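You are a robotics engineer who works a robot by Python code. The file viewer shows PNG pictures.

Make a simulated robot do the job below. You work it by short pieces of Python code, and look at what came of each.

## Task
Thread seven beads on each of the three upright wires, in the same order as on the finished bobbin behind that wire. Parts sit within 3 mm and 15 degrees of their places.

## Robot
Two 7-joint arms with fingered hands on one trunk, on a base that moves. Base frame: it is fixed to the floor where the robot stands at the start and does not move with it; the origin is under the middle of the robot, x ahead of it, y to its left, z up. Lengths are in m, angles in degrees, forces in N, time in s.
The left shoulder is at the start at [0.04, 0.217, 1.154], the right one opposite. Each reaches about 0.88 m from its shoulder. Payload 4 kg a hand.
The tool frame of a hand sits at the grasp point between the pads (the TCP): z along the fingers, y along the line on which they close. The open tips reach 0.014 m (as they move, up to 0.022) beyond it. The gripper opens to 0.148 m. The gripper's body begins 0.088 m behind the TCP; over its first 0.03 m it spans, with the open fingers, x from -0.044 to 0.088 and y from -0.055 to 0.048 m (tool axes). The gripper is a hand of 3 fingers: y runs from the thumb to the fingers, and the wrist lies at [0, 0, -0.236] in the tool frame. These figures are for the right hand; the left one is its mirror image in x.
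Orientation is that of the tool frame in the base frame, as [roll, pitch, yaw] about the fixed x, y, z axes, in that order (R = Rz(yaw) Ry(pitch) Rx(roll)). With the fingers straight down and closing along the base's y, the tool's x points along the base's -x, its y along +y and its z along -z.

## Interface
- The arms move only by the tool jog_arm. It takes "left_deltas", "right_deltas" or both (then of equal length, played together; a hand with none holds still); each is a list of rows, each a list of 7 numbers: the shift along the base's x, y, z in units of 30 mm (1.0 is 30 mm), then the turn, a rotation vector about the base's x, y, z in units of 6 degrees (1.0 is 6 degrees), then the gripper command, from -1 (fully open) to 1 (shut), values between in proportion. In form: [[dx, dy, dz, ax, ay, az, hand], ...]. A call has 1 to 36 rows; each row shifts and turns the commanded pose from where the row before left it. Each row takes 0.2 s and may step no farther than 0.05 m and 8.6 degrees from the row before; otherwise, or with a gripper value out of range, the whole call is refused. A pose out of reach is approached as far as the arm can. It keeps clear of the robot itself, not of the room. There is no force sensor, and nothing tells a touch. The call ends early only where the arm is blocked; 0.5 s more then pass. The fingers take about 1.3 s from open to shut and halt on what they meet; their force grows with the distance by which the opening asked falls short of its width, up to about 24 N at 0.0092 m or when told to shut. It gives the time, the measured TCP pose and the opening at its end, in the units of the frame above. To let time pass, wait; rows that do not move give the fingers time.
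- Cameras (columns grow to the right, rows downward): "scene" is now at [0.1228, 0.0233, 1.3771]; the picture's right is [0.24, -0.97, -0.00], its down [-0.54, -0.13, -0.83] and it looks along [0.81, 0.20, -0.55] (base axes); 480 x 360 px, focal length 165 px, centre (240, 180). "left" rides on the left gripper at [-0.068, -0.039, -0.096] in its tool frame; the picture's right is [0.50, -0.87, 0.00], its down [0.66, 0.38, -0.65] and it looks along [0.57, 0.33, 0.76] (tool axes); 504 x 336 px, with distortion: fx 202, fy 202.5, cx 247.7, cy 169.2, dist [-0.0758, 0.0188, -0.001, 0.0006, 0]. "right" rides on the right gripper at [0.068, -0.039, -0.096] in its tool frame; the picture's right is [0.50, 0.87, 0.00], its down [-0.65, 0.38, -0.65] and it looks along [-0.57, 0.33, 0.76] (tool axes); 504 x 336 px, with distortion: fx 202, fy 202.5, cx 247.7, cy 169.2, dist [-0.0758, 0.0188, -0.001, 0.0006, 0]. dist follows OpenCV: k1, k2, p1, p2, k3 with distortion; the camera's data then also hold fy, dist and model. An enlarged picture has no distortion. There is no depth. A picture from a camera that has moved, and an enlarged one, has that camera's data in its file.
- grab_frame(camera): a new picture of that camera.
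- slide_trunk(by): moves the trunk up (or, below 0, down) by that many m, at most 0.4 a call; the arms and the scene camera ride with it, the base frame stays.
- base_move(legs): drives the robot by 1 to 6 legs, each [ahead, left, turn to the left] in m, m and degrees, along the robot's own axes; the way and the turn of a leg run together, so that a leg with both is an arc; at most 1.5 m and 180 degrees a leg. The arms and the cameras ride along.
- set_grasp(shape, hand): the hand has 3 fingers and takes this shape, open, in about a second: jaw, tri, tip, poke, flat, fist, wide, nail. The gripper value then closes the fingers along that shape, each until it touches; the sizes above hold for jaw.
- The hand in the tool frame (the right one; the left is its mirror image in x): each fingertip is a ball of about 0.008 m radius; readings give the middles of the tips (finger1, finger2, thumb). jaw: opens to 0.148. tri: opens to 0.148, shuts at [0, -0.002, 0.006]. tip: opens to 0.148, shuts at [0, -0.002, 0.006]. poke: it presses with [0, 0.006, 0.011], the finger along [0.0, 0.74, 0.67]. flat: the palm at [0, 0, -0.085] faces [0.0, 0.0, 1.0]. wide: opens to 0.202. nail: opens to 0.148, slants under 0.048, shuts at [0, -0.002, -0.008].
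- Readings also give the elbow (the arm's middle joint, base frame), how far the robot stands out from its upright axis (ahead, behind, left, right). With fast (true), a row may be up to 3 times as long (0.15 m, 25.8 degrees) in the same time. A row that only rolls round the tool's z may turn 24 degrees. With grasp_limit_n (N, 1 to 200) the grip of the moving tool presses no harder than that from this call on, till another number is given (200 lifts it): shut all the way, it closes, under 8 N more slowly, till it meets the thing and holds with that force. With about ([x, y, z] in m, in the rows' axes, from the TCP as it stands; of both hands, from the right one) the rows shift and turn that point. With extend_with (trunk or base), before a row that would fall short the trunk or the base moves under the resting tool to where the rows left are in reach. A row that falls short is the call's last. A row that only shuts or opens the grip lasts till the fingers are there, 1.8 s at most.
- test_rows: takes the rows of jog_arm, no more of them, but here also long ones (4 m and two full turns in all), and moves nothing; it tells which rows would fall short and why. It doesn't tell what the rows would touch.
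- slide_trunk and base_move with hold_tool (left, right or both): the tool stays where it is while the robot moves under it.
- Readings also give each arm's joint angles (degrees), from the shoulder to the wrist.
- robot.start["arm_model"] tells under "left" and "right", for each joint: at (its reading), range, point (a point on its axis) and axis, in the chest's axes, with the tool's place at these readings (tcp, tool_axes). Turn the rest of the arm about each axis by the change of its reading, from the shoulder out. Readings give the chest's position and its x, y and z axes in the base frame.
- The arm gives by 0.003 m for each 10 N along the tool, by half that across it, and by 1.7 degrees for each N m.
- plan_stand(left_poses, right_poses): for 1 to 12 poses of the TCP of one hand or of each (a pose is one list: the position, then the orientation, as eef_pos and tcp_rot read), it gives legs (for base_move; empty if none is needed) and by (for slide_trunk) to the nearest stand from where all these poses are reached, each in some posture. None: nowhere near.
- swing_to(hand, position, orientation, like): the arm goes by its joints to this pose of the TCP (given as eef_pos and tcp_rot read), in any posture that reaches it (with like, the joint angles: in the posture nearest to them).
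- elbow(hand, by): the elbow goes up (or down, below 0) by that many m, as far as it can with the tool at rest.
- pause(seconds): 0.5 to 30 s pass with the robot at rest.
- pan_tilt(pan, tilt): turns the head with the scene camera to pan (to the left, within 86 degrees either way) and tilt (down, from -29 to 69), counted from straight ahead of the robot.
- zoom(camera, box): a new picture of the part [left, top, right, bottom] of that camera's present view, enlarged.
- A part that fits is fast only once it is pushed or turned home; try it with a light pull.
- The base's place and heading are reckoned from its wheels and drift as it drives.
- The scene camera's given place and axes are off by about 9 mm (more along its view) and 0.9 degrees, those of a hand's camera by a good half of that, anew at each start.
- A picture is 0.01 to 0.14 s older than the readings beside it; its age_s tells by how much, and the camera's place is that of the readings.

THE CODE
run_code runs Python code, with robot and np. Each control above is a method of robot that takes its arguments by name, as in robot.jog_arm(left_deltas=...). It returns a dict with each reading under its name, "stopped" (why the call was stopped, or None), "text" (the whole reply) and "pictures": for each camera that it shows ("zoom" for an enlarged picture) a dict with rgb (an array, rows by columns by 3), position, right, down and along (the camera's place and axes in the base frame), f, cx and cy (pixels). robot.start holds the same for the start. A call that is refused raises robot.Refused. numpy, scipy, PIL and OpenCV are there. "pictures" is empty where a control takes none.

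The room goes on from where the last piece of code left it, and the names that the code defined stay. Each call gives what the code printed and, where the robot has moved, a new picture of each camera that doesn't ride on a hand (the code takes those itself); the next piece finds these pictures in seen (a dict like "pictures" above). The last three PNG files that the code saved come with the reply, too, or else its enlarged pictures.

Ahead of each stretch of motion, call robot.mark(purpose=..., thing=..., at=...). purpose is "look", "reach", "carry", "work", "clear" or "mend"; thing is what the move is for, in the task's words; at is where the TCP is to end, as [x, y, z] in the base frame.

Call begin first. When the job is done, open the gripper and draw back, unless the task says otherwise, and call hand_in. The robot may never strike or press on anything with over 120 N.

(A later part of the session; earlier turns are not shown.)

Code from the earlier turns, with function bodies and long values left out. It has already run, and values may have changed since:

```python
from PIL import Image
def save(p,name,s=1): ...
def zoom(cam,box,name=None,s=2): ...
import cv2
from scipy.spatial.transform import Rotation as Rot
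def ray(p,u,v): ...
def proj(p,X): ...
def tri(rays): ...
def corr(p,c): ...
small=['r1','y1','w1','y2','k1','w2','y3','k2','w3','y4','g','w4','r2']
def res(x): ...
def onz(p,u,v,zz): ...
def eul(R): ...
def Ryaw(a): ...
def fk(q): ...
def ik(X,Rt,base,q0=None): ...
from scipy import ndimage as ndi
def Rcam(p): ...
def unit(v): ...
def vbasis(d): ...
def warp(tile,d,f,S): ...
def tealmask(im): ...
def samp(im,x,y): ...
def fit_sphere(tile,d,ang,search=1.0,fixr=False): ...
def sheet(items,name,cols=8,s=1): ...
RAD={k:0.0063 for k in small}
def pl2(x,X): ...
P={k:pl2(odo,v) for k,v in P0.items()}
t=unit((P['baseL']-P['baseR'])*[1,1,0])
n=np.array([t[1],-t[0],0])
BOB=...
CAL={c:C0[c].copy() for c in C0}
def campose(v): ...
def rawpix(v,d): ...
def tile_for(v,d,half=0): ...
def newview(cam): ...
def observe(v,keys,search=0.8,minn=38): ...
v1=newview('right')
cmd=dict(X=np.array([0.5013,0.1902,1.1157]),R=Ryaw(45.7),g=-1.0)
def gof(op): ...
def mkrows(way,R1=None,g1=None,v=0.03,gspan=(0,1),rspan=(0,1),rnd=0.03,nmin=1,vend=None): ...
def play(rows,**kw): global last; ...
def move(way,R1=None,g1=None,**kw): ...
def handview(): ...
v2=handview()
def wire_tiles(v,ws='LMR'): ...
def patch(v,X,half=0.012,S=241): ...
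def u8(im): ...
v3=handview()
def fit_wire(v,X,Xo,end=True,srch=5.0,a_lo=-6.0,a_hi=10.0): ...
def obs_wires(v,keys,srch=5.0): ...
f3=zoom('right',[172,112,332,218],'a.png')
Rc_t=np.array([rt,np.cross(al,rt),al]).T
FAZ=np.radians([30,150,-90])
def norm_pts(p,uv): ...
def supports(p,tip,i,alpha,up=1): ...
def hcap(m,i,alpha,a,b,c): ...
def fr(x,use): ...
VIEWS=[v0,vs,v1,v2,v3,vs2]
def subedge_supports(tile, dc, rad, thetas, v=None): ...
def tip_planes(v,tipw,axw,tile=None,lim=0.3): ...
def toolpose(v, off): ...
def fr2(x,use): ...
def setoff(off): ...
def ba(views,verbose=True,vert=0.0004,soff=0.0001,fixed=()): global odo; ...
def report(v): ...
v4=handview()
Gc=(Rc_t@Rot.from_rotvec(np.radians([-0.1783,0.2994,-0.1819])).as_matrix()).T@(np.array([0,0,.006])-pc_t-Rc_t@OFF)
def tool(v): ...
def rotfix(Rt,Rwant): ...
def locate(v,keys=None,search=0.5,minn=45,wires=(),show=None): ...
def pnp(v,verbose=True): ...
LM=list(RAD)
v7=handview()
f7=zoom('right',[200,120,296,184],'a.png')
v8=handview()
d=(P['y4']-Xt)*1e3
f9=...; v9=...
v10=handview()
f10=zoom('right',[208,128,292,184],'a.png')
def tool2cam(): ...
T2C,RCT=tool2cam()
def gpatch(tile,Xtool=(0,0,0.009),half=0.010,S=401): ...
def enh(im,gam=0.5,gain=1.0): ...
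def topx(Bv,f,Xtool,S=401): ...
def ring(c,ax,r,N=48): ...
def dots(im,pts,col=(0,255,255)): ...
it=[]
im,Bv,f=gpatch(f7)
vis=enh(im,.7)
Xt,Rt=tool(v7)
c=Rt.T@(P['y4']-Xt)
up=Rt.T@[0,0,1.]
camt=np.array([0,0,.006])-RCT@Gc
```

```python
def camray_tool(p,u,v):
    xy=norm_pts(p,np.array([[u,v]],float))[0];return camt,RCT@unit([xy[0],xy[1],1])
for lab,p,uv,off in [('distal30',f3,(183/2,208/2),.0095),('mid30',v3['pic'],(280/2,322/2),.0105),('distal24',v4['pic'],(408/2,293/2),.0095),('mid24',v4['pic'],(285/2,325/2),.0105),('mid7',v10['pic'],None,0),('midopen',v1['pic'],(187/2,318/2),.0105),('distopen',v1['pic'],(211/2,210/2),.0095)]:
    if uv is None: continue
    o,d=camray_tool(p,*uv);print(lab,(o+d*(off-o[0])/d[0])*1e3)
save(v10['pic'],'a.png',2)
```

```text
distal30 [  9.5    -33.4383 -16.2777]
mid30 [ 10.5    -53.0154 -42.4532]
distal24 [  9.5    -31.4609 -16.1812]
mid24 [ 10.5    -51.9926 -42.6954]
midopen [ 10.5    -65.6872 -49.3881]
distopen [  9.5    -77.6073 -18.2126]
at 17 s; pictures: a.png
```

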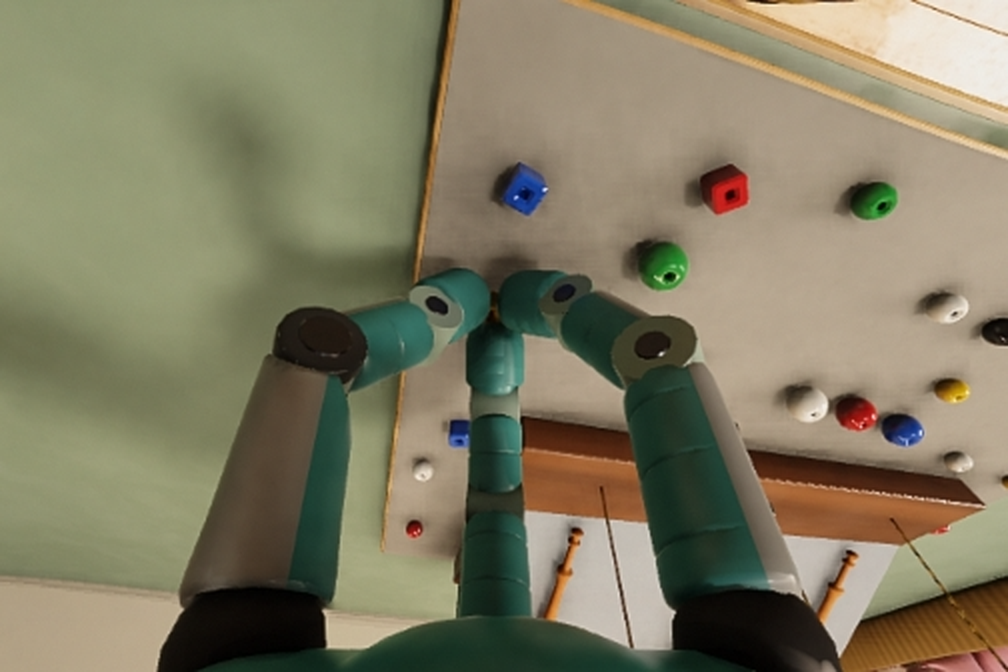

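```python
def frame():
    global t,n,ORG
    t=unit((P['baseL']-P['baseR'])*[1,1,0]);n=np.array([t[1],-t[0],0]);ORG=P['baseM']*[1,1,0]
frame();MAT=0.8002
def ntz(X): X=np.array(X)-ORG;return np.stack([X@n,X@t,X[...,2]],-1)
print({k:ntz(P[k]).round(4).tolist() for k in ['bFL','bFR','cBL','cBR','cTR','w1','rc1','r1','bc2','w4','r2']})
CUBES=['rc1','rc2','wc1','wc2','bc1','bc2','yc'];LOOSE=[k for k in small+list('BRWG')+CUBES if k!='y4']
STACK={'L':0.,'M':0.,'R':0.}
def hand_spheres(op):
    r=op/2+.008;S=[]
    for az in FAZ:
        er=np.array([np.cos(az),np.sin(az),0]);J=[(r,.006,.008),(r+.002,.004,.0098),(r+.011,-.016,.0102),(.046+op*.26,-.0425,.0108),(.037,-.09,.0105)]
        for a,b in zip(J[:-1],J[1:]):
            for u in np.linspace(0,1,6)[:-1] if a!=J[0] else [0]:
                q=np.array(a)*(1-u)+np.array(b)*u;S.append(np.r_[er*q[0]+[0,0,q[1]],q[2]])
    S.append(np.r_[.072,-.042,-.108,.022]);S.append(np.r_[.055,-.032,-.108,.015]);return np.array(S)
def boxd(Q,lo,hi):
    d=np.maximum(np.array(lo)-Q,Q-np.array(hi));return np.linalg.norm(np.maximum(d,0),axis=-1)+np.minimum(d.max(-1),0)
def clearance(X,R,op,skip=()):
    S=hand_spheres(op);W=S[:,:3]@R.T+X;r=S[:,3];Q=ntz(W);out={}
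    out['block']=(boxd(Q,[-.0245,-.151,.79],[.17,.151,.8203])-r).min()
    c,s_=np.cos(np.radians(30)),np.sin(np.radians(30));dq=Q-[.035,0,.8203];Qc=np.c_[dq[:,0]*c+dq[:,2]*s_,dq[:,1],-dq[:,0]*s_+dq[:,2]*c]
    out['card']=min((boxd(Qc,[0,-.148,-.03],[.153,.148,0.001])-r).min(),(boxd(Qc,[0,-.125,-.03],[.15,.125,0.017])-r).min())
    for w in 'LMR':
        if w in skip: continue
        pts=P['base'+w]+np.linspace(0,1,44)[:,None]*(P['tip'+w]-P['base'+w]);rw=np.where(pts[:,2]<.8203+STACK[w],.0085,.00075)
        out['wire'+w]=min((np.linalg.norm(W[:,None]-pts[None],axis=2)-r[:,None]-rw).min(),(boxd((pts-X)@R,[-.044,-.048,-.136],[.044,.048,-.085])-rw).min())
    for k in LOOSE:
        if k not in skip: out[k]=(np.linalg.norm(W-P[k],axis=1)-r-RAD.get(k,.008)).min()
    return out
def worst(d,m=3): return [(k,round(d[k]*1e3,1)) for k in sorted(d,key=d.get)[:m]]
def check(rows,op,skip=()):
    X=cmd['X']+BIAS;R=cmd['R'].copy();res={}
    for w in rows:
        for _ in range(4):
            X=X+np.array(w[:3])*.03/4;R=Rot.from_rotvec(np.radians(np.array(w[3:6])*1.5)).as_matrix()@R
            for k,d in clearance(X,R,op,skip).items(): res[k]=min(res.get(k,9),d)
    return res
def hole_to_centre(px,zc,h=.00367,Bv=None,f=None,up=np.array([0,0,-1.])):
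    dc=T2C((0,0,.009));Bv=vbasis(dc);f=200/(.010/np.linalg.norm(dc))
    d=RCT@Bv@[px[0]-200,px[1]-200,f];return camt+d*((zc-h)-camt[2])/d[2]-up*h
cb=hole_to_centre((167.7,228.5),.0103);print('bead centre in tool',cb*1e3)
BIAS=np.array([0,0,.0015]);RB=Rot.from_rotvec(np.radians([0,-.07,-.2])).as_matrix()
Rw=Ryaw(15);entr=cb+[0,0,.00472]
hover=P['tipR']+[0,0,.00075+.008]-Rw@entr-BIAS
dirn=unit((cmd['X']-hover)*[1,1,0])
rows=mkrows([cmd['X']+[0,0,.04],hover+dirn*.05+[0,0,.014],hover+[0,0,.014],hover],RB@Rw,v=0.03)
print(worst(check(rows,.007)))
play(rows)
v11=handview();it=locate(v11,LM,wires=['tipR','tipM','baseM','tipL','baseL'],show='b.png');Xt,Rt=report(v11)
f11=zoom('right',[208,118,292,174],'a.png');save(v11['pic'],'c.png',2)
print('tip - entrance',(P['tipR']-(Xt+Rt@entr))*1e3)
```

```text
{'bFL': [-0.0152, 0.151, 0.8194], 'bFR': [-0.0188, -0.1491, 0.8202], 'cBL': [0.043, 0.147, 0.8217], 'cBR': [0.0407, -0.146, 0.8209], 'cTR': [0.1713, -0.1469, 0.8957], 'w1': [-0.0451, 0.1146, 0.805], 'rc1': [0.0345, 0.1865, 0.8082], 'r1': [0.0915, 0.1909, 0.805], 'bc2': [-0.0024, -0.178, 0.8061], 'w4': [0.031, -0.1905, 0.805], 'r2': [0.1107, -0.1877, 0.805]}
bead centre in tool [-0.7906 -1.39   10.3   ]
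[('wireR', np.float64(11.7)), ('bc1', np.float64(12.6)), ('wc2', np.float64(22.4))]
t=19.8 rows=11 stopped=None cmd=[ 0.6998 -0.03    0.9278] dX=[-2.6  0.2  1.8] dR=[-0.19  0.02 -0.  ] open=0.0058 tips=[[0.0079, 0.0032, 0.0063], [-0.0096, 0.0049, 0.0054], [-0.0002, -0.0112, 0.0054]]
pnp 18 cost 61.9 e [-0.68  0.23  0.79] [0.01 0.08 0.02]
tool [ 0.699  -0.0293  0.9301] minus cmd [-0.84  0.66  2.35] rot err [-0.16 -0.05  0.02]
tip - entrance [ 0.8109 -0.6114 -9.6087]
at 20 s; pictures: scene, b.png, a.png, c.png
```

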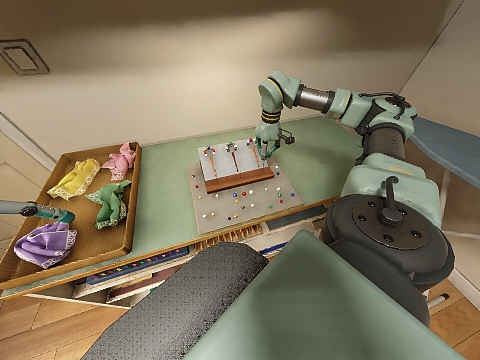

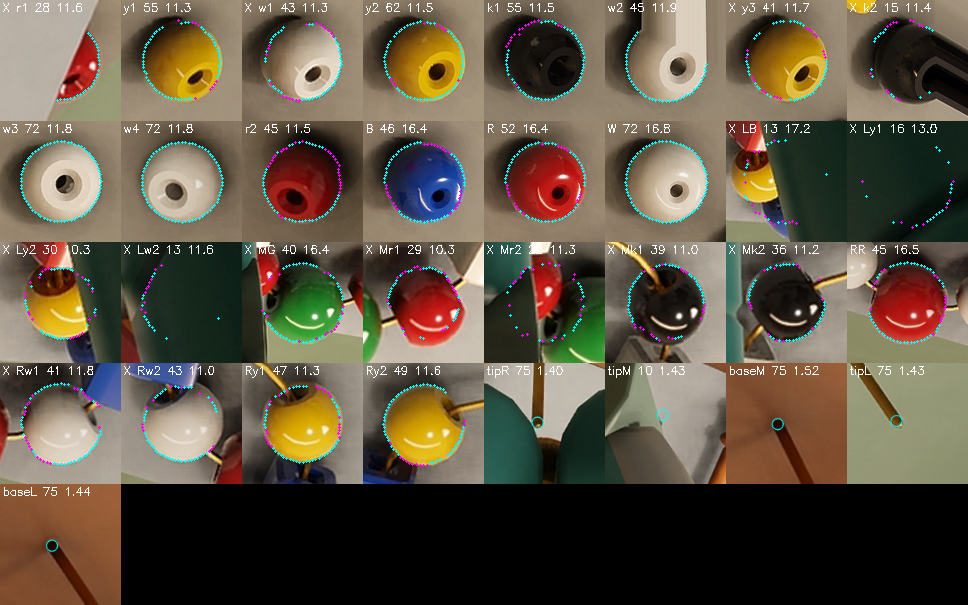

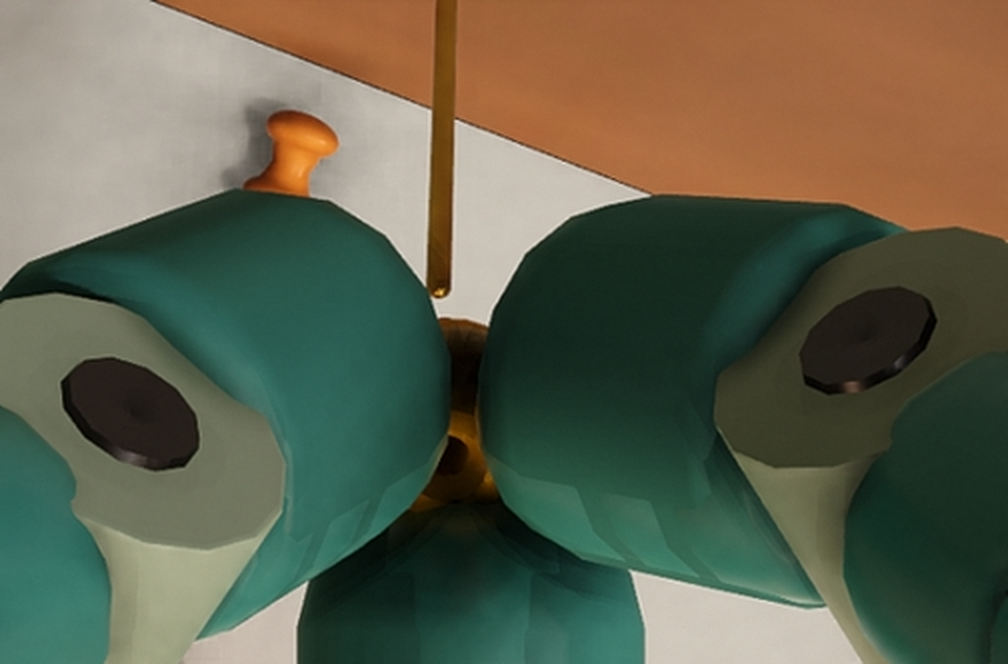

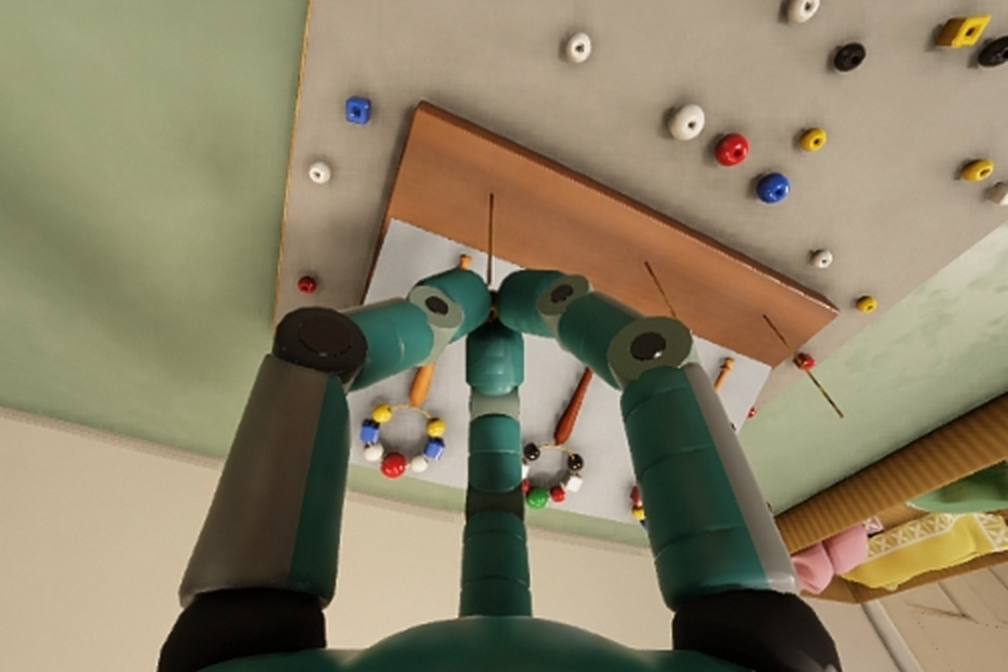

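```python
del v11['wires']['tipM'];del v11['ob']['w2']
VIEWS.append(v11);ba(VIEWS);Xt,Rt=report(v11)
print('tip - entrance',(P['tipR']-(Xt+Rt@entr))*1e3)
def grid(vis,S=401,step=50):
    for x in range(0,S,step):
        for y in range(0,S,step): cv2.circle(vis,(x,y),1,(255,0,0),-1)
it=[]
for lab,tl in (('lift',f10),('hover',f11)):
    im,Bv,f=gpatch(tl);vis=enh(im,.55,2.0);grid(vis);it.append((lab,vis))
sheet(it,'a.png',2,1.5)
```

```text
cost 91.3 dof 456 right [-0.973   0.402  -4.6989] [-0.2301  0.3897 -0.3729]
 e [-0.63  0.16  0.64] [0.012 0.033 0.017]
outliers [(0, 'w4', np.float64(2.9))]
{'baseL': [627.22, 154.36, 819.98], 'baseM': [664.21, 61.5, 819.98], 'baseR': [701.23, -31.24, 819.95], 'tipL': [627.31, 154.48, 905.03], 'tipM': [664.21, 61.43, 905.04], 'tipR': [701.35, -31.2, 905.2]} bead z 0.8046898347769816 0.8071572353910955
tool [ 0.6992 -0.0294  0.93  ] minus cmd [-0.65  0.55  2.26] rot err [-0.15 -0.1   0.02]
tip - entrance [ 0.9903 -0.6016 -9.8071]
at 20 s; pictures: a.png
```

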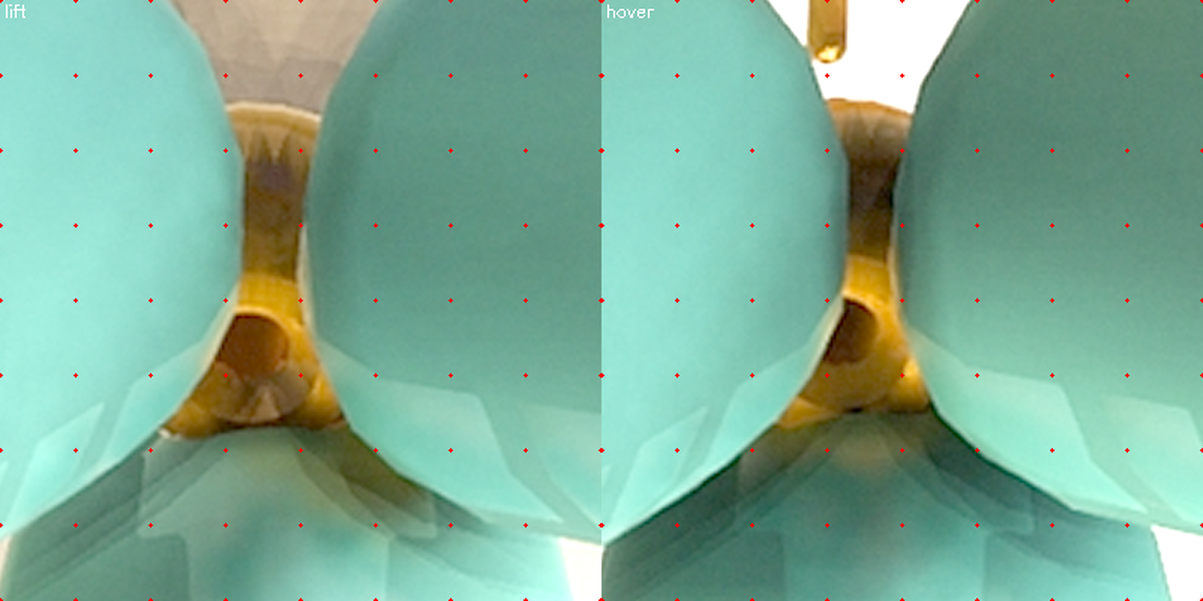

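```python
away=unit(-camt*[1,1,0])
cb=hole_to_centre((159,185.5),.0105,h=0);aim=cb+away*.0004+[0,0,.00472];print(cb*1e3,aim*1e3)
d=P['tipR']+[0,0,.00075+.001]-(Xt+Rt@aim);print(d*1e3)
move([cmd['X']+d],v=0.008)
v12=handview();LM2=[k for k in LM if k not in('w2','k2')]
it=locate(v12,LM2,wires=['baseR','baseM','tipL','baseL']);o=fit_wire(v12,P['tipR']-[0,0,.016],P['baseR'],False,2.5,-2,4);print(o and (o['n'],o['w']))
Xt,Rt=report(v12);print('tip - aim',(P['tipR']-(Xt+Rt@aim))*1e3)
f12=zoom('right',[208,118,292,174])
im,Bv,f=gpatch(f12);vis=enh(im,.55,2.0);grid(vis)
dots(vis,topx(Bv,f,(P['tipR']-np.linspace(0,.02,11)[:,None]*[0,0,1]-Xt)@Rt),(0,0,255));sheet([('low',vis)],'a.png',1,2)
```

```text
[-1.2325 -1.6707 10.5   ] [-1.5758 -1.4655 15.22  ]
[ 0.2113 -0.7291 -7.859 ]
t=20.8 rows=2 stopped=None cmd=[ 0.7001 -0.0307  0.9199] dX=[-0.4 -1.   0.2] dR=[-0.19  0.02 -0.  ] open=0.0059 tips=[[0.0067, 0.004, 0.0058], [-0.0096, 0.0049, 0.0054], [-0.0002, -0.0112, 0.0054]]
pnp 15 cost 5.5 e [-0.19  0.13 -0.68] [-0.03  0.   -0.02]
(60, np.float64(1.4972054004669189))
tool [ 0.7    -0.0307  0.9214] minus cmd [-0.03 -0.05  1.49] rot err [-0.15 -0.08  0.03]
tip - aim [-0.6112  0.5979 -0.9783]
at 21 s; pictures: scene, a.png
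```

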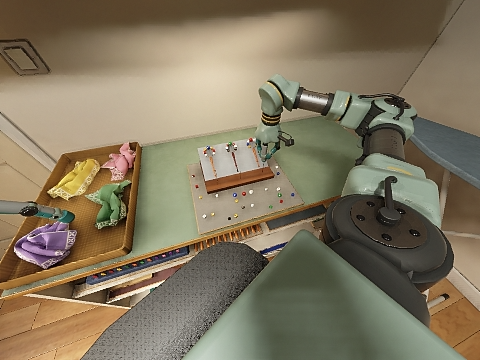

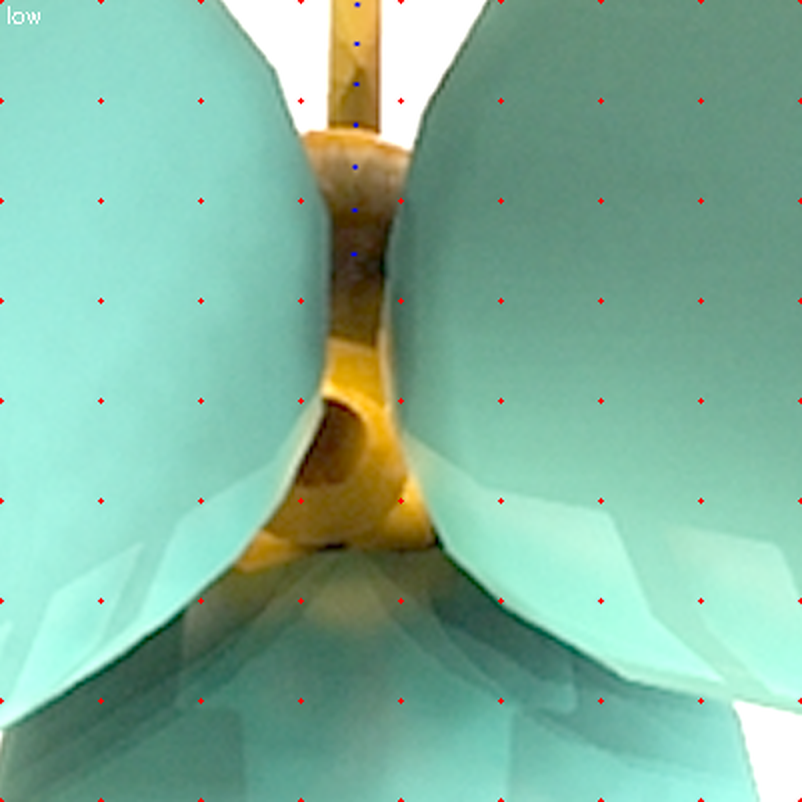

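```python
def rowsof(steps,g=None): return [[float(x) for x in np.r_[np.array(s)/.03,0,0,0,cmd['g'] if g is None else g]] for s in steps]
robot.mark(purpose='work',thing='thread yellow round bead on the right wire',at=[float(x) for x in cmd['X']-[0,0,0.013]])
play(rowsof([[-.0004,.0004,-.001],[0,0,-.0025],[0,0,-.0025]]))
def lookwire(w,lab='',wires=None):
    v=handview();locate(v,LM2,wires=wires or [k for k in ['baseR','baseM','baseL','tipL','tipR'] if k!='tip'+w]);Xt,Rt=report(v)
    tl=zoom('right',[208,118,292,174]);im,Bv,f=gpatch(tl);vis=enh(im,.55,2.0);grid(vis)
    dots(vis,topx(Bv,f,(P['tip'+w]-np.linspace(0,.02,11)[:,None]*[0,0,1]-Xt)@Rt),(0,0,255));return v,Xt,Rt,vis
v13,Xt,Rt,vis=lookwire('R');print('tip - aim',(P['tipR']-(Xt+Rt@aim))*1e3);sheet([('in',vis)],'a.png',1,2)
```

```text
t=21.8 rows=3 stopped=None cmd=[ 0.6997 -0.0303  0.9139] dX=[-1.2 -0.5  1.9] dR=[-0.19  0.02 -0.  ] open=0.0063 tips=[[0.0067, 0.004, 0.0058], [-0.0089, 0.0042, 0.0049], [-0.0002, -0.0112, 0.0054]]
pnp 16 cost 10.8 e [-0.22  0.58 -0.54] [0.03 0.06 0.  ]
tool [ 0.6993 -0.0304  0.9162] minus cmd [-0.35 -0.09  2.25] rot err [-0.15 -0.1   0.03]
tip - aim [0.1042 0.2317 4.2558]
at 22 s; pictures: scene, a.png
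```

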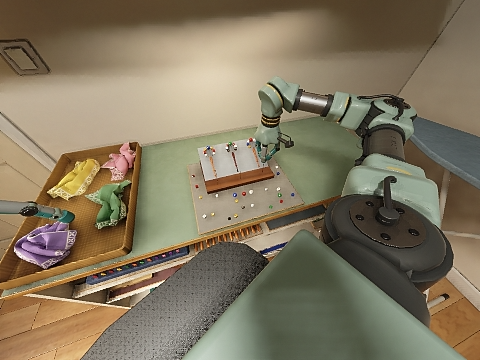

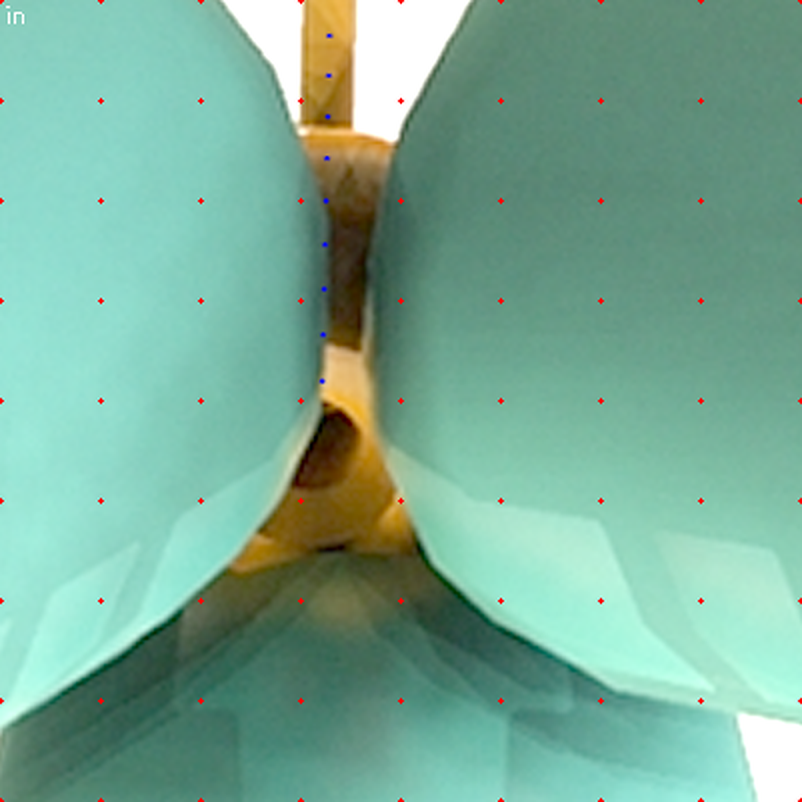

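```python
play(rowsof([[0,0,-.003],[0,0,-.003]]))
v14,Xt,Rt,vis=lookwire('R');print('tip - aim',(P['tipR']-(Xt+Rt@aim))*1e3);sheet([('in',vis)],'a.png',1,2)
```

```text
t=22.9 rows=2 stopped=None cmd=[ 0.6997 -0.0303  0.9079] dX=[-1.3 -2.6  2.8] dR=[-0.19  0.02 -0.  ] open=0.0066 tips=[[0.0067, 0.004, 0.0058], [-0.0089, 0.0042, 0.0049], [-0.0002, -0.0112, 0.0054]]
pnp 17 cost 11.8 e [1.19 0.02 0.1 ] [ 0.07 -0.06  0.04]
tool [ 0.6993 -0.0309  0.9109] minus cmd [-0.38 -0.64  3.02] rot err [-0.15 -0.13  0.03]
tip - aim [0.1206 0.788  9.4815]
at 23 s; pictures: scene, a.png
```

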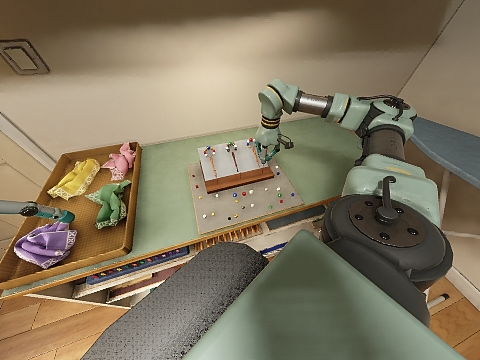

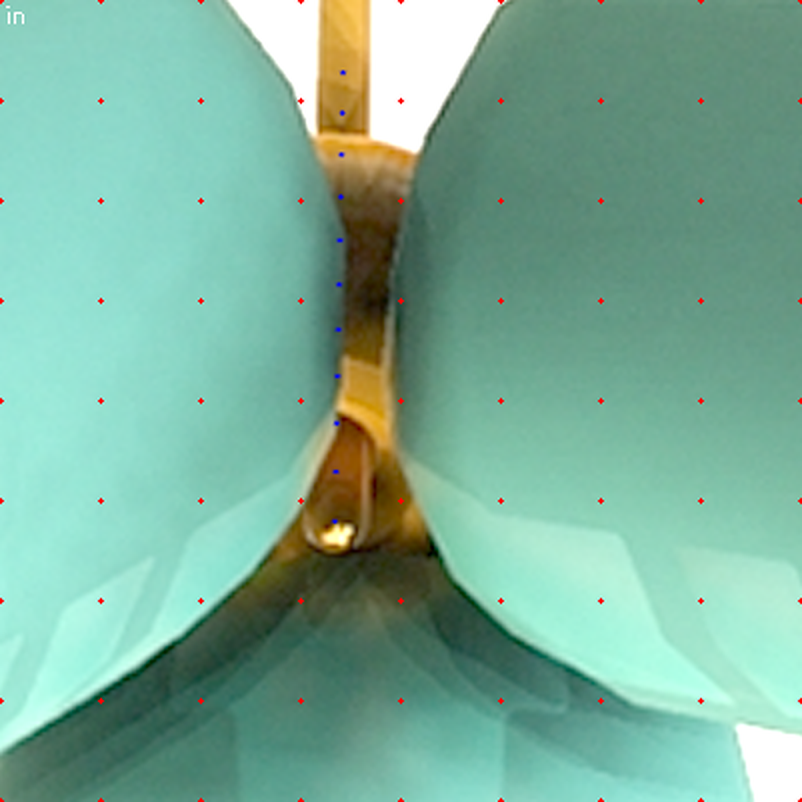

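```python
robot.mark(purpose='clear',thing='yellow round bead on the right wire',at=[float(x) for x in cmd['X']+[0,0,0.025]])
play([[0,0,0,0,0,0,gof(.022)]])
v15=handview();it=locate(v15,LM2,wires=['tipR','baseM','baseL','tipL']);Xt,Rt=report(v15)
zoom('right',[170,80,330,186],'a.png');sheet(it,'b.png');STACK['R']+=.00944
```

```text
t=24.1 rows=1 stopped=None cmd=[ 0.6997 -0.0303  0.9079] dX=[-1.1 -2.   2.8] dR=[-0.19  0.02 -0.  ] open=0.0226 tips=[[0.0166, 0.0089, 0.0056], [-0.0163, 0.0091, 0.0061], [0.0002, -0.0198, 0.0046]]
pnp 14 cost 8.0 e [ 1.14 -0.14  0.  ] [ 0.1  -0.06  0.04]
tool [ 0.6995 -0.0316  0.9107] minus cmd [-0.17 -1.33  2.84] rot err [-0.15 -0.14 -0.01]
at 24 s; pictures: scene, a.png, b.png
```

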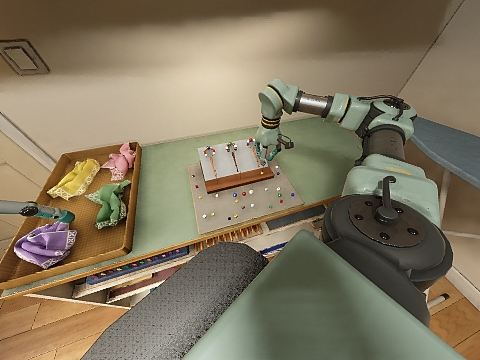

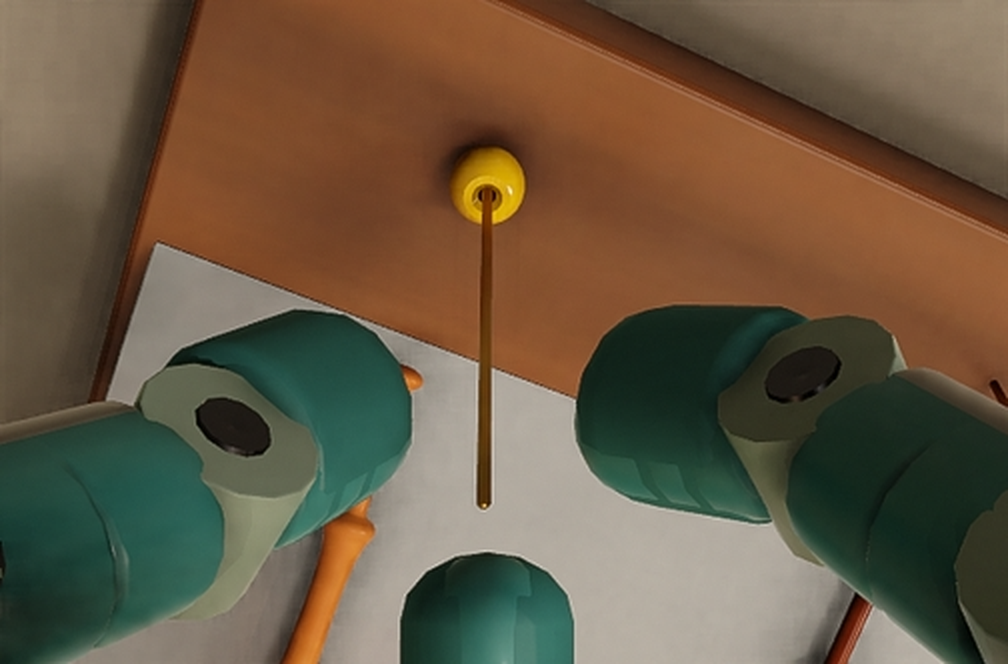

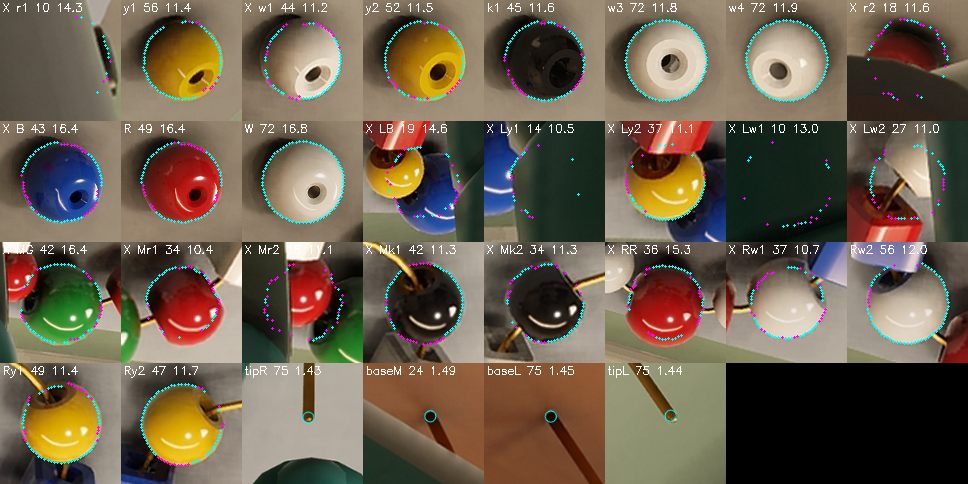

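```python
VIEWS.append(v15);ba(VIEWS);frame()
for k in CUBES: P[k][2]=MAT+.005
it=[]
for v in (v15,v4,v3,v2):
    for k in CUBES:
        n0=len(v['tiles'])
        if v is not v15:
            p,R=campose(v);dc=R.T@(P[k]-p)
            if dc[2]<=0: continue
            u=rawpix(v,dc)
            if not any(b[0]+8<u[0]<b[2]-8 and b[1]+8<u[1]<b[3]-8 for b,_ in v['tiles']): continue
            tl=[t_ for b,t_ in v['tiles'] if b[0]+8<u[0]<b[2]-8 and b[1]+8<u[1]<b[3]-8][0]
            im,_,_=warp(tl,dc,120/(.012/np.linalg.norm(dc)),241);it.append((k,enh(im,.8)))
        else:
            q=patch(v,P[k])
            if q: it.append((k+' now',enh(q[0],.8)))
sheet(it,'a.png',5)
```

```text
cost 97.2 dof 484 right [-0.9725  0.4016 -4.699 ] [-0.234   0.4113 -0.3843]
 e [ 0.93 -0.08  0.03] [ 0.082 -0.053  0.035]
outliers [(0, 'w4', np.float64(3.0))]
{'baseL': [626.88, 154.22, 820.15], 'baseM': [663.87, 61.42, 820.14], 'baseR': [700.9, -31.23, 820.11], 'tipL': [626.99, 154.34, 905.07], 'tipM': [663.88, 61.37, 905.12], 'tipR': [701.06, -31.18, 905.28]} bead z 0.8048334336558602 0.8072884116543609
at 24 s; pictures: a.png
```

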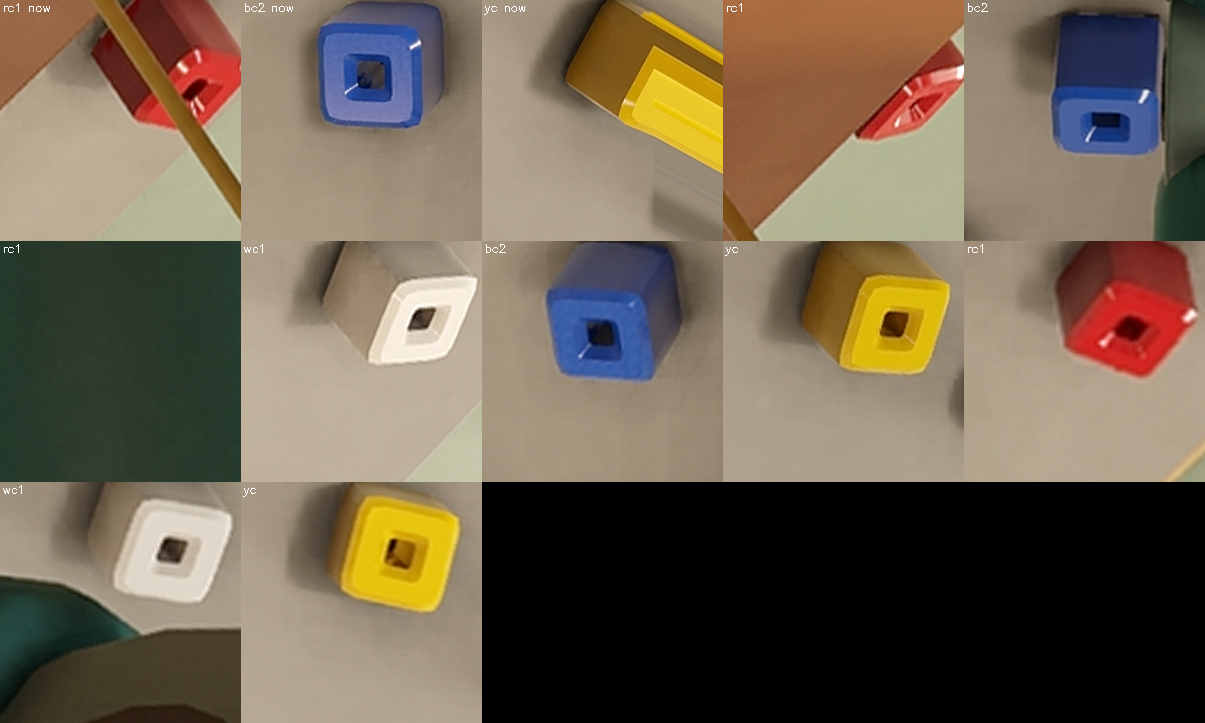

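```python
from scipy.optimize import minimize
from scipy.spatial import ConvexHull
DIM={'small':dict(R=.006,h=.00472,rf=.0037),'big':dict(R=.0085,h=.0072,rf=.0045),'cube':dict(a=.00525,h=.00525,bv=.0007)}
def kind(k): return 'cube' if k in CUBES else 'big' if k in 'BRWG' else 'small'
def sq(a,z,N=7,fr=.8):
    s=np.linspace(-a*fr,a*fr,N);o=np.ones(N);pts=[];tan=[]
    for c,s_ in ((1,0),(0,1),(-1,0),(0,-1)):
        pts.append(np.c_[a*c*o-s_*s,a*s_*o+c*s,z*o]);tan.append(np.c_[-s_*o,c*o,0*o])
    return np.concatenate(pts),np.concatenate(tan)
def circ(r,z,N=32):
    th=np.arange(N)*2*np.pi/N;return np.c_[r*np.cos(th),r*np.sin(th),np.full(N,z)],np.c_[-np.sin(th),np.cos(th),0*th]
def model_edges(kd,c,Ro,f,S,D=None):
    # c, Ro: bead pose in the patch camera's frame; gives pixels and normals
    D=D or DIM[kd];pj=lambda X:X[:,:2]/X[:,2:]*f+(S-1)/2;h=D['h']
    if kd=='cube': E=[sq(D['a']-D['bv'],h,9,.75),sq(.00245,h),sq(.0014,h-.00105,6)]
    else: E=[circ(D['rf'],h,36),circ(.00245,h,28),circ(.0014,h-.00105,24)]
    X=np.concatenate([e[0] for e in E])@Ro.T+c;T=np.concatenate([e[1] for e in E])@Ro.T
    if kd=='cube':
        a,b=D['a'],D['bv'];V=[]
        for aa,zz in ((a,h-b),(a-b,h)):
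            for sx in(1,-1):
                for sy in(1,-1):
                    for sz in(1,-1): V+=[[sx*aa,sy*(aa-.0009),sz*zz],[sx*(aa-.0009),sy*aa,sz*zz]]
        q=pj(np.array(V)@Ro.T+c);hl=q[cv2.convexHull(q.astype(np.float32),returnPoints=False)[:,0]];hl=np.r_[hl,hl[:1]]
        L=np.r_[0,np.cumsum(np.linalg.norm(np.diff(hl,axis=0),axis=1))];s=(np.arange(90)+.5)/90*L[-1];i=np.searchsorted(L,s)-1
        sp=np.c_[np.interp(s,L,hl[:,0]),np.interp(s,L,hl[:,1])];st=hl[i+1]-hl[i]
    else:
        Xs,Ts=circ(D['R']-.00005,0,90);Bq=vbasis(c);Xs=Xs@Bq.T;ok=np.abs(Xs@Ro[:,2])<h;Xs=Xs[ok]+c;sp=pj(Xs);st=pj(Xs+(Ts@Bq.T)[ok]*1e-4)-sp
    px=np.r_[pj(X),sp];tn=np.r_[pj(X+T*1e-4)-pj(X),st];tn/=np.linalg.norm(tn,axis=1)[:,None]+1e-12
    return px,np.c_[-tn[:,1],tn[:,0]]
def gradims(im,sig,ok=None,mask=True):
    g=np.sqrt(np.clip(im,0,255))*16
    keep=np.ones(im.shape[:2],bool) if ok is None else ndi.binary_erosion(ok,iterations=3,border_value=1)
    if mask:
        tm=ndi.binary_opening(tealmask(cv2.GaussianBlur(im,(0,0),1.5)),iterations=4);keep&=~ndi.binary_dilation(tm,iterations=int(3+sig))
    g=cv2.GaussianBlur(g,(0,0),sig);k_=keep[...,None]*np.float32(sig/8)
    return np.dstack([cv2.Sobel(g,cv2.CV_32F,1,0)*k_,cv2.Sobel(g,cv2.CV_32F,0,1)*k_]).astype(np.float32)
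def escore(G,px,nr):
    s=np.concatenate([samp(np.ascontiguousarray(G[0]),px[None,:,0],px[None,:,1])[0],samp(G[1],px[None,:,0],px[None,:,1])[0]],1)
    e=np.linalg.norm(s[:,:3]*nr[:,:1]+s[:,3:]*nr[:,1:],axis=1);return np.tanh(e/8).sum()
def split(G): return np.ascontiguousarray(G[...,:3]),np.ascontiguousarray(G[...,3:])
def stored_tile(v,dc,m=8):
    if dc[2]<=0: return None
    u=rawpix(v,dc);L=[(min(u[0]-b[0],b[2]-u[0],u[1]-b[1],b[3]-u[1]),i) for i,(b,_) in enumerate(v['tiles'])]
    return v['tiles'][max(L)[1]][1] if L and max(L)[0]>m else None
CY={}
def fit_on_mat(k,views,live=None,rng=.002,dims=False,yaws=None):
    kd=kind(k);Z=[];X0=P[k].copy()
    for v in views:
        p,R=campose(v);dc=R.T@(X0-p);D=np.linalg.norm(dc)
        tl=tile_for(v,dc,v['pic']['f']*.012/D/unit(dc)[2]) if v is live else stored_tile(v,dc)
        if tl is None: continue
        f=150/(.015/D);im,Bv,ok=warp(tl,dc,f,301);Z.append(dict(p=p,R=R@Bv,f=f,im=im,G=[split(gradims(im,s_,ok)) for s_ in (3.0,1.3)]))
    if not Z: return []
    def ed(z_,x):
        D=dict(DIM[kd]);
        if dims: D.update(a=x[3]*1e-3,h=x[4]*1e-3,bv=x[5]*1e-3) if kd=='cube' else D.update(R=x[3]*1e-3,h=x[4]*1e-3,rf=x[5]*1e-3)
        c=np.r_[X0[:2]+x[:2]*1e-3,MAT+D['h']];a=x[2]/10
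        return model_edges(kd,z_['R'].T@(c-z_['p']),z_['R'].T@np.array([[np.cos(a),-np.sin(a),0],[np.sin(a),np.cos(a),0],[0,0,1]]),z_['f'],301,D)
    ex=[v*1e3 for v in DIM[kd].values()] if dims else []
    sc=lambda x,l:sum(escore(z_['G'][l],*ed(z_,x)) for z_ in Z)
    ys=[0] if kd!='cube' else np.radians([CY[k]] if k in CY and yaws is None else np.arange(0,90,7.5))*10
    best=(-1,)
    for a in ys:
        base=[ed(z_,np.r_[0,0,a,ex]) for z_ in Z];J=[[ed(z_,np.r_[e,a,ex])[0][:30].mean(0)-b[0][:30].mean(0) for e in np.eye(2)] for z_,b in zip(Z,base)]
        for dx in np.arange(-rng,rng+1e-6,.0005)*1e3:
            for dy in np.arange(-rng,rng+1e-6,.0005)*1e3:
                s_=sum(escore(z_['G'][0],b[0]+j[0]*dx+j[1]*dy,b[1]) for z_,b,j in zip(Z,base,J))
                if s_>best[0]: best=(s_,np.r_[dx,dy,a,ex])
    x=best[1]
    for l in (0,1): x=minimize(lambda x:-sc(x,l),x,method='Nelder-Mead',options=dict(initial_simplex=np.r_[[x],x+np.eye(len(x))*.25],xatol=.01,fatol=.02)).x
    P[k]=np.r_[X0[:2]+x[:2]*1e-3,MAT+DIM[kd]['h']]
    if kd=='cube': CY[k]=np.degrees(x[2]/10)%90
    print(k,'shift',x[:2].round(2),'yaw',round(CY.get(k,0),1),x[3:].round(2),'score',round(sc(x,1)/len(Z)),len(Z))
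    out=[]
    for z_ in Z: vis=enh(z_['im'],.7);dots(vis,ed(z_,x)[0]);out.append((k,vis[30:271,30:271]))
    return out
MAT=0.80483-.00472
sh=P['baseM']-(P['cBL']+P['cBR'])/2
it=fit_on_mat('bc2',[v15,v2],v15,.006,True)+fit_on_mat('wc1',[v3,v2,v1],None,.006,True)+fit_on_mat('yc',[v3,v2],None,.006,True)
it+=fit_on_mat('W',[v15,v2],v15,.001,True)+fit_on_mat('w3',[v15,v2],v15,.001,True)
sheet(it,'a.png',5)
```

```text
bc2 shift [-6.4  -1.29] yaw 34.1 [5.14 5.35 0.77] score 166 1
wc1 shift [-6.24 -5.52] yaw 52.6 [5.04 5.07 0.43] score 136 3
yc shift [-5.24 -3.85] yaw 50.0 [5.05 5.28 0.6 ] score 158 2
W shift [-0.03 -0.03] yaw 0 [8.48 7.33 5.2 ] score 144 2
w3 shift [ 0.01 -0.03] yaw 0 [5.96 4.65 5.25] score 152 2
at 24 s; pictures: a.png
```

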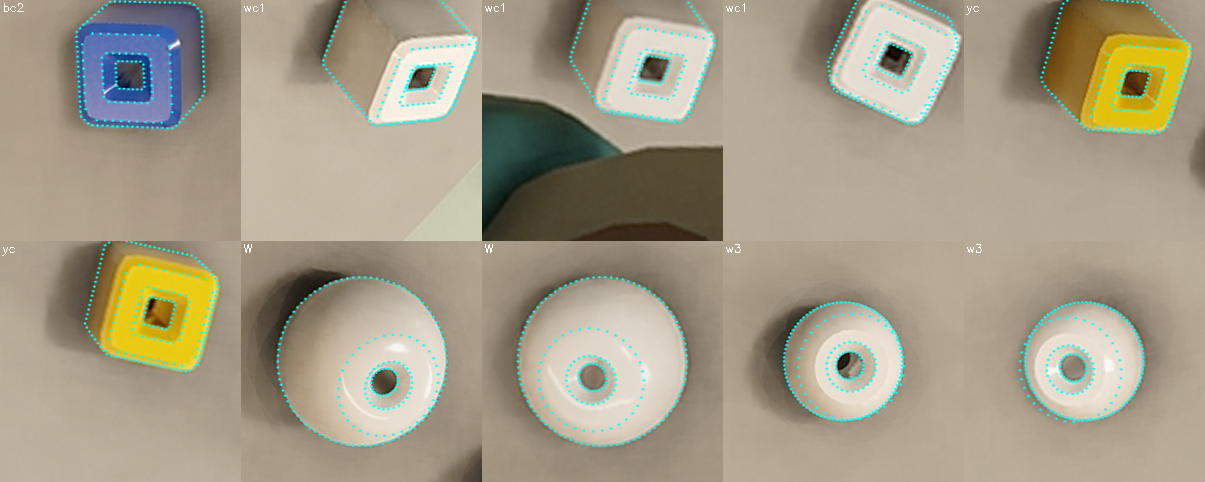

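```python
DIM['cube']=dict(a=.0051,h=.00525,bv=.0006);DIM['big']=dict(R=.0085,h=.0073,rf=.0043)
def vonz(v,u,vv,zz,pic=None):
    p,R=campose(v);xy=norm_pts(pic or v['pic'],np.array([[u,vv]],float))[0];d=R@[xy[0],xy[1],1];return p+d*(zz-p[2])/d[2]
for uv in [(421,101),(838,311),(392,218),(770,365)]: print(ntz(vonz(v11,uv[0]/2,uv[1]/2,.8201)))
for k,uv in dict(bc1=(524,189),rc2=(705,189)).items(): P[k]=vonz(v4,uv[0]/2,uv[1]/2,MAT+.00525)
P['wc2']=vonz(v3,391/2,153/2,MAT+.00525);P['rc1']=vonz(v11,805/2,361/2,MAT+.00525)
vs3=newview('scene');observe(vs3,LM,.6,45);pnp(vs3)
it=[]
for k in ['bc1','rc2','wc2','rc1','wc1']: it+=fit_on_mat(k,[vs3,v2],vs3,.002)
sheet(it,'a.png',5)
for k in LOOSE:
    if k in('W','g','yc'): continue
    X=np.r_[P[k][:2],MAT+.0142];op=.027 if kind(k)=='big' else .022
    cl=[min(clearance(X,Ryaw(a),op,[k]).values())*1e3 for a in range(-15,91,15)]
    print(k.ljust(4),ntz(P[k])[:2].round(3),np.round(cl,0),round(CY.get(k,0)))
```

```text
[-0.0281 -0.1475  0.8201]
[-0.0245  0.1452  0.8201]
[ 0.0339 -0.145   0.8201]
[0.0325 0.1425 0.8201]
pnp 24 cost 34.7 e [0.29 0.13 0.34] [-0.01  0.02 -0.01]
bc1 shift [-0.16 -0.29] yaw 5.4 [] score 150 1
rc2 shift [ 0.36 -0.39] yaw 60.4 [] score 152 1
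wc2 shift [-0.64 -0.37] yaw 31.7 [] score 147 1
rc1 shift [ 0.92 -0.45] yaw 26.8 [] score 149 2
wc1 shift [-0.01 -0.33] yaw 52.0 [] score 137 2
r1   [0.092 0.191] [ -0.  -7. -10. -15. -15.  -9.   1.   9.] 0
y1   [-0.034  0.179] [14.  9.  2. -4. -6. -3.  2.  5.] 0
w1   [-0.045  0.115] [-12. -12. -12.  -9.  -7.  -7.  -9. -12.] 0
y2   [-0.094  0.046] [-10.  -9.  -5.   1.   5.   3.  -1.  -6.] 0
k1   [-0.128  0.031] [ 7.  3.  1.  3.  6. 11. 17. 12.] 0
w2   [-0.132 -0.005] [ 6. 11. 17. 12.  7.  3.  1.  2.] 0
y3   [-0.123  0.148] [-3.  2.  8.  7.  2. -3. -6. -6.] 0
k2   [-0.158  0.095] [  0.  -5.  -9. -11.  -8.  -3.   2.   6.] 0
w3   [-0.076 -0.089] [12. 12. 12. 15. 20. 11. 18. 14.] 0
w4   [ 0.031 -0.191] [5. 8. 6. 4. 3. 3. 3. 3.] 0
r2   [ 0.111 -0.188] [-13.  -7.   3.  -3. -12. -19. -21. -18.] 0
B    [-0.065  0.045] [ 2. -3. -4. -4. -8. -7. -2.  3.] 0
R    [-0.071  0.008] [  0.  -6. -10.  -9.  -4.  -3.  -4.  -2.] 0
G    [-0.121 -0.127] [ -7.  -2.  -5.  -9. -10.  -6.  -5.  -8.] 0
rc1  [0.026 0.185] [ 2. -1. -2. -2. -0. -3.  1.  7.] 27
rc2  [-0.149 -0.121] [-9. -5. -0.  5.  6.  1. -5. -9.] 60
wc1  [-0.123  0.179] [ 4. -1. -4. -4. -0.  4. 10.  9.] 52
wc2  [-0.091 -0.138] [ 6.  0. -4. -7. -6. -2.  4.  9.] 32
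bc1  [-0.134 -0.18 ] [21. 24. 23. 20. 17. 14. 14. 16.] 5
bc2  [-0.009 -0.177] [-8. -5.  1. -0. -5. -8. -9. -9.] 34
at 24 s; pictures: a.png
```

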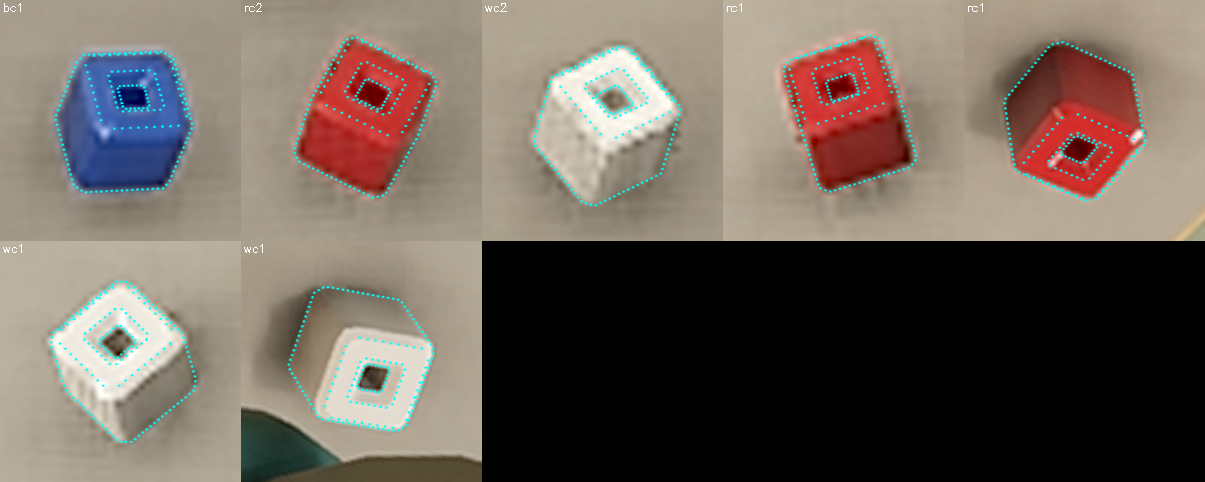

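```python
def overlay(v,tl,pts,col=(0,255,255),s=2):
    p,R=campose(v);d=(np.array(pts)-p)@R;px=d[:,:2]/d[:,2:]*tl['f']+[tl['cx'],tl['cy']]
    vis=cv2.resize(enh(tl['rgb'],.8),None,fx=s,fy=s,interpolation=cv2.INTER_CUBIC);dots(vis,(px+.5)*s-.5,col);return vis
def W3(a,b,zz): return ORG+n*a+t*b+np.array([0,0,zz])
def seg(a,b,N=60): return np.array(a)+np.linspace(0,1,N)[:,None]*(np.array(b)-a)
def boardpts(nf=-.0245,tw=.147):
    o=[]
    for zz in (MAT,.8201):
        o+=[seg(W3(nf,-tw,zz),W3(nf,tw,zz),150),seg(W3(nf,-tw,zz),W3(.17,-tw,zz),100),seg(W3(nf,tw,zz),W3(.17,tw,zz),100)]
    c0,c1=(.0335,.8201),(.0335+.153*.866,.8201+.153*.5)
    o+=[seg(W3(c0[0],s*.145,c0[1]),W3(c1[0],s*.145,c1[1])) for s in(1,-1)]+[seg(W3(c[0],-.145,c[1]),W3(c[0],.145,c[1]),100) for c in(c0,c1)]
    return np.concatenate(o)
tl=zoom('right',[150,20,270,100]);Image.fromarray(overlay(v15,tl,boardpts())).save('a.png')
tl=zoom('right',[360,110,480,190]);Image.fromarray(overlay(v15,tl,boardpts())).save('b.png')
tl=zoom('scene',[192,130,296,208]);Image.fromarray(overlay(vs3,tl,boardpts())).save('c.png')
```

```text
at 24 s; pictures: a.png, b.png, c.png
```

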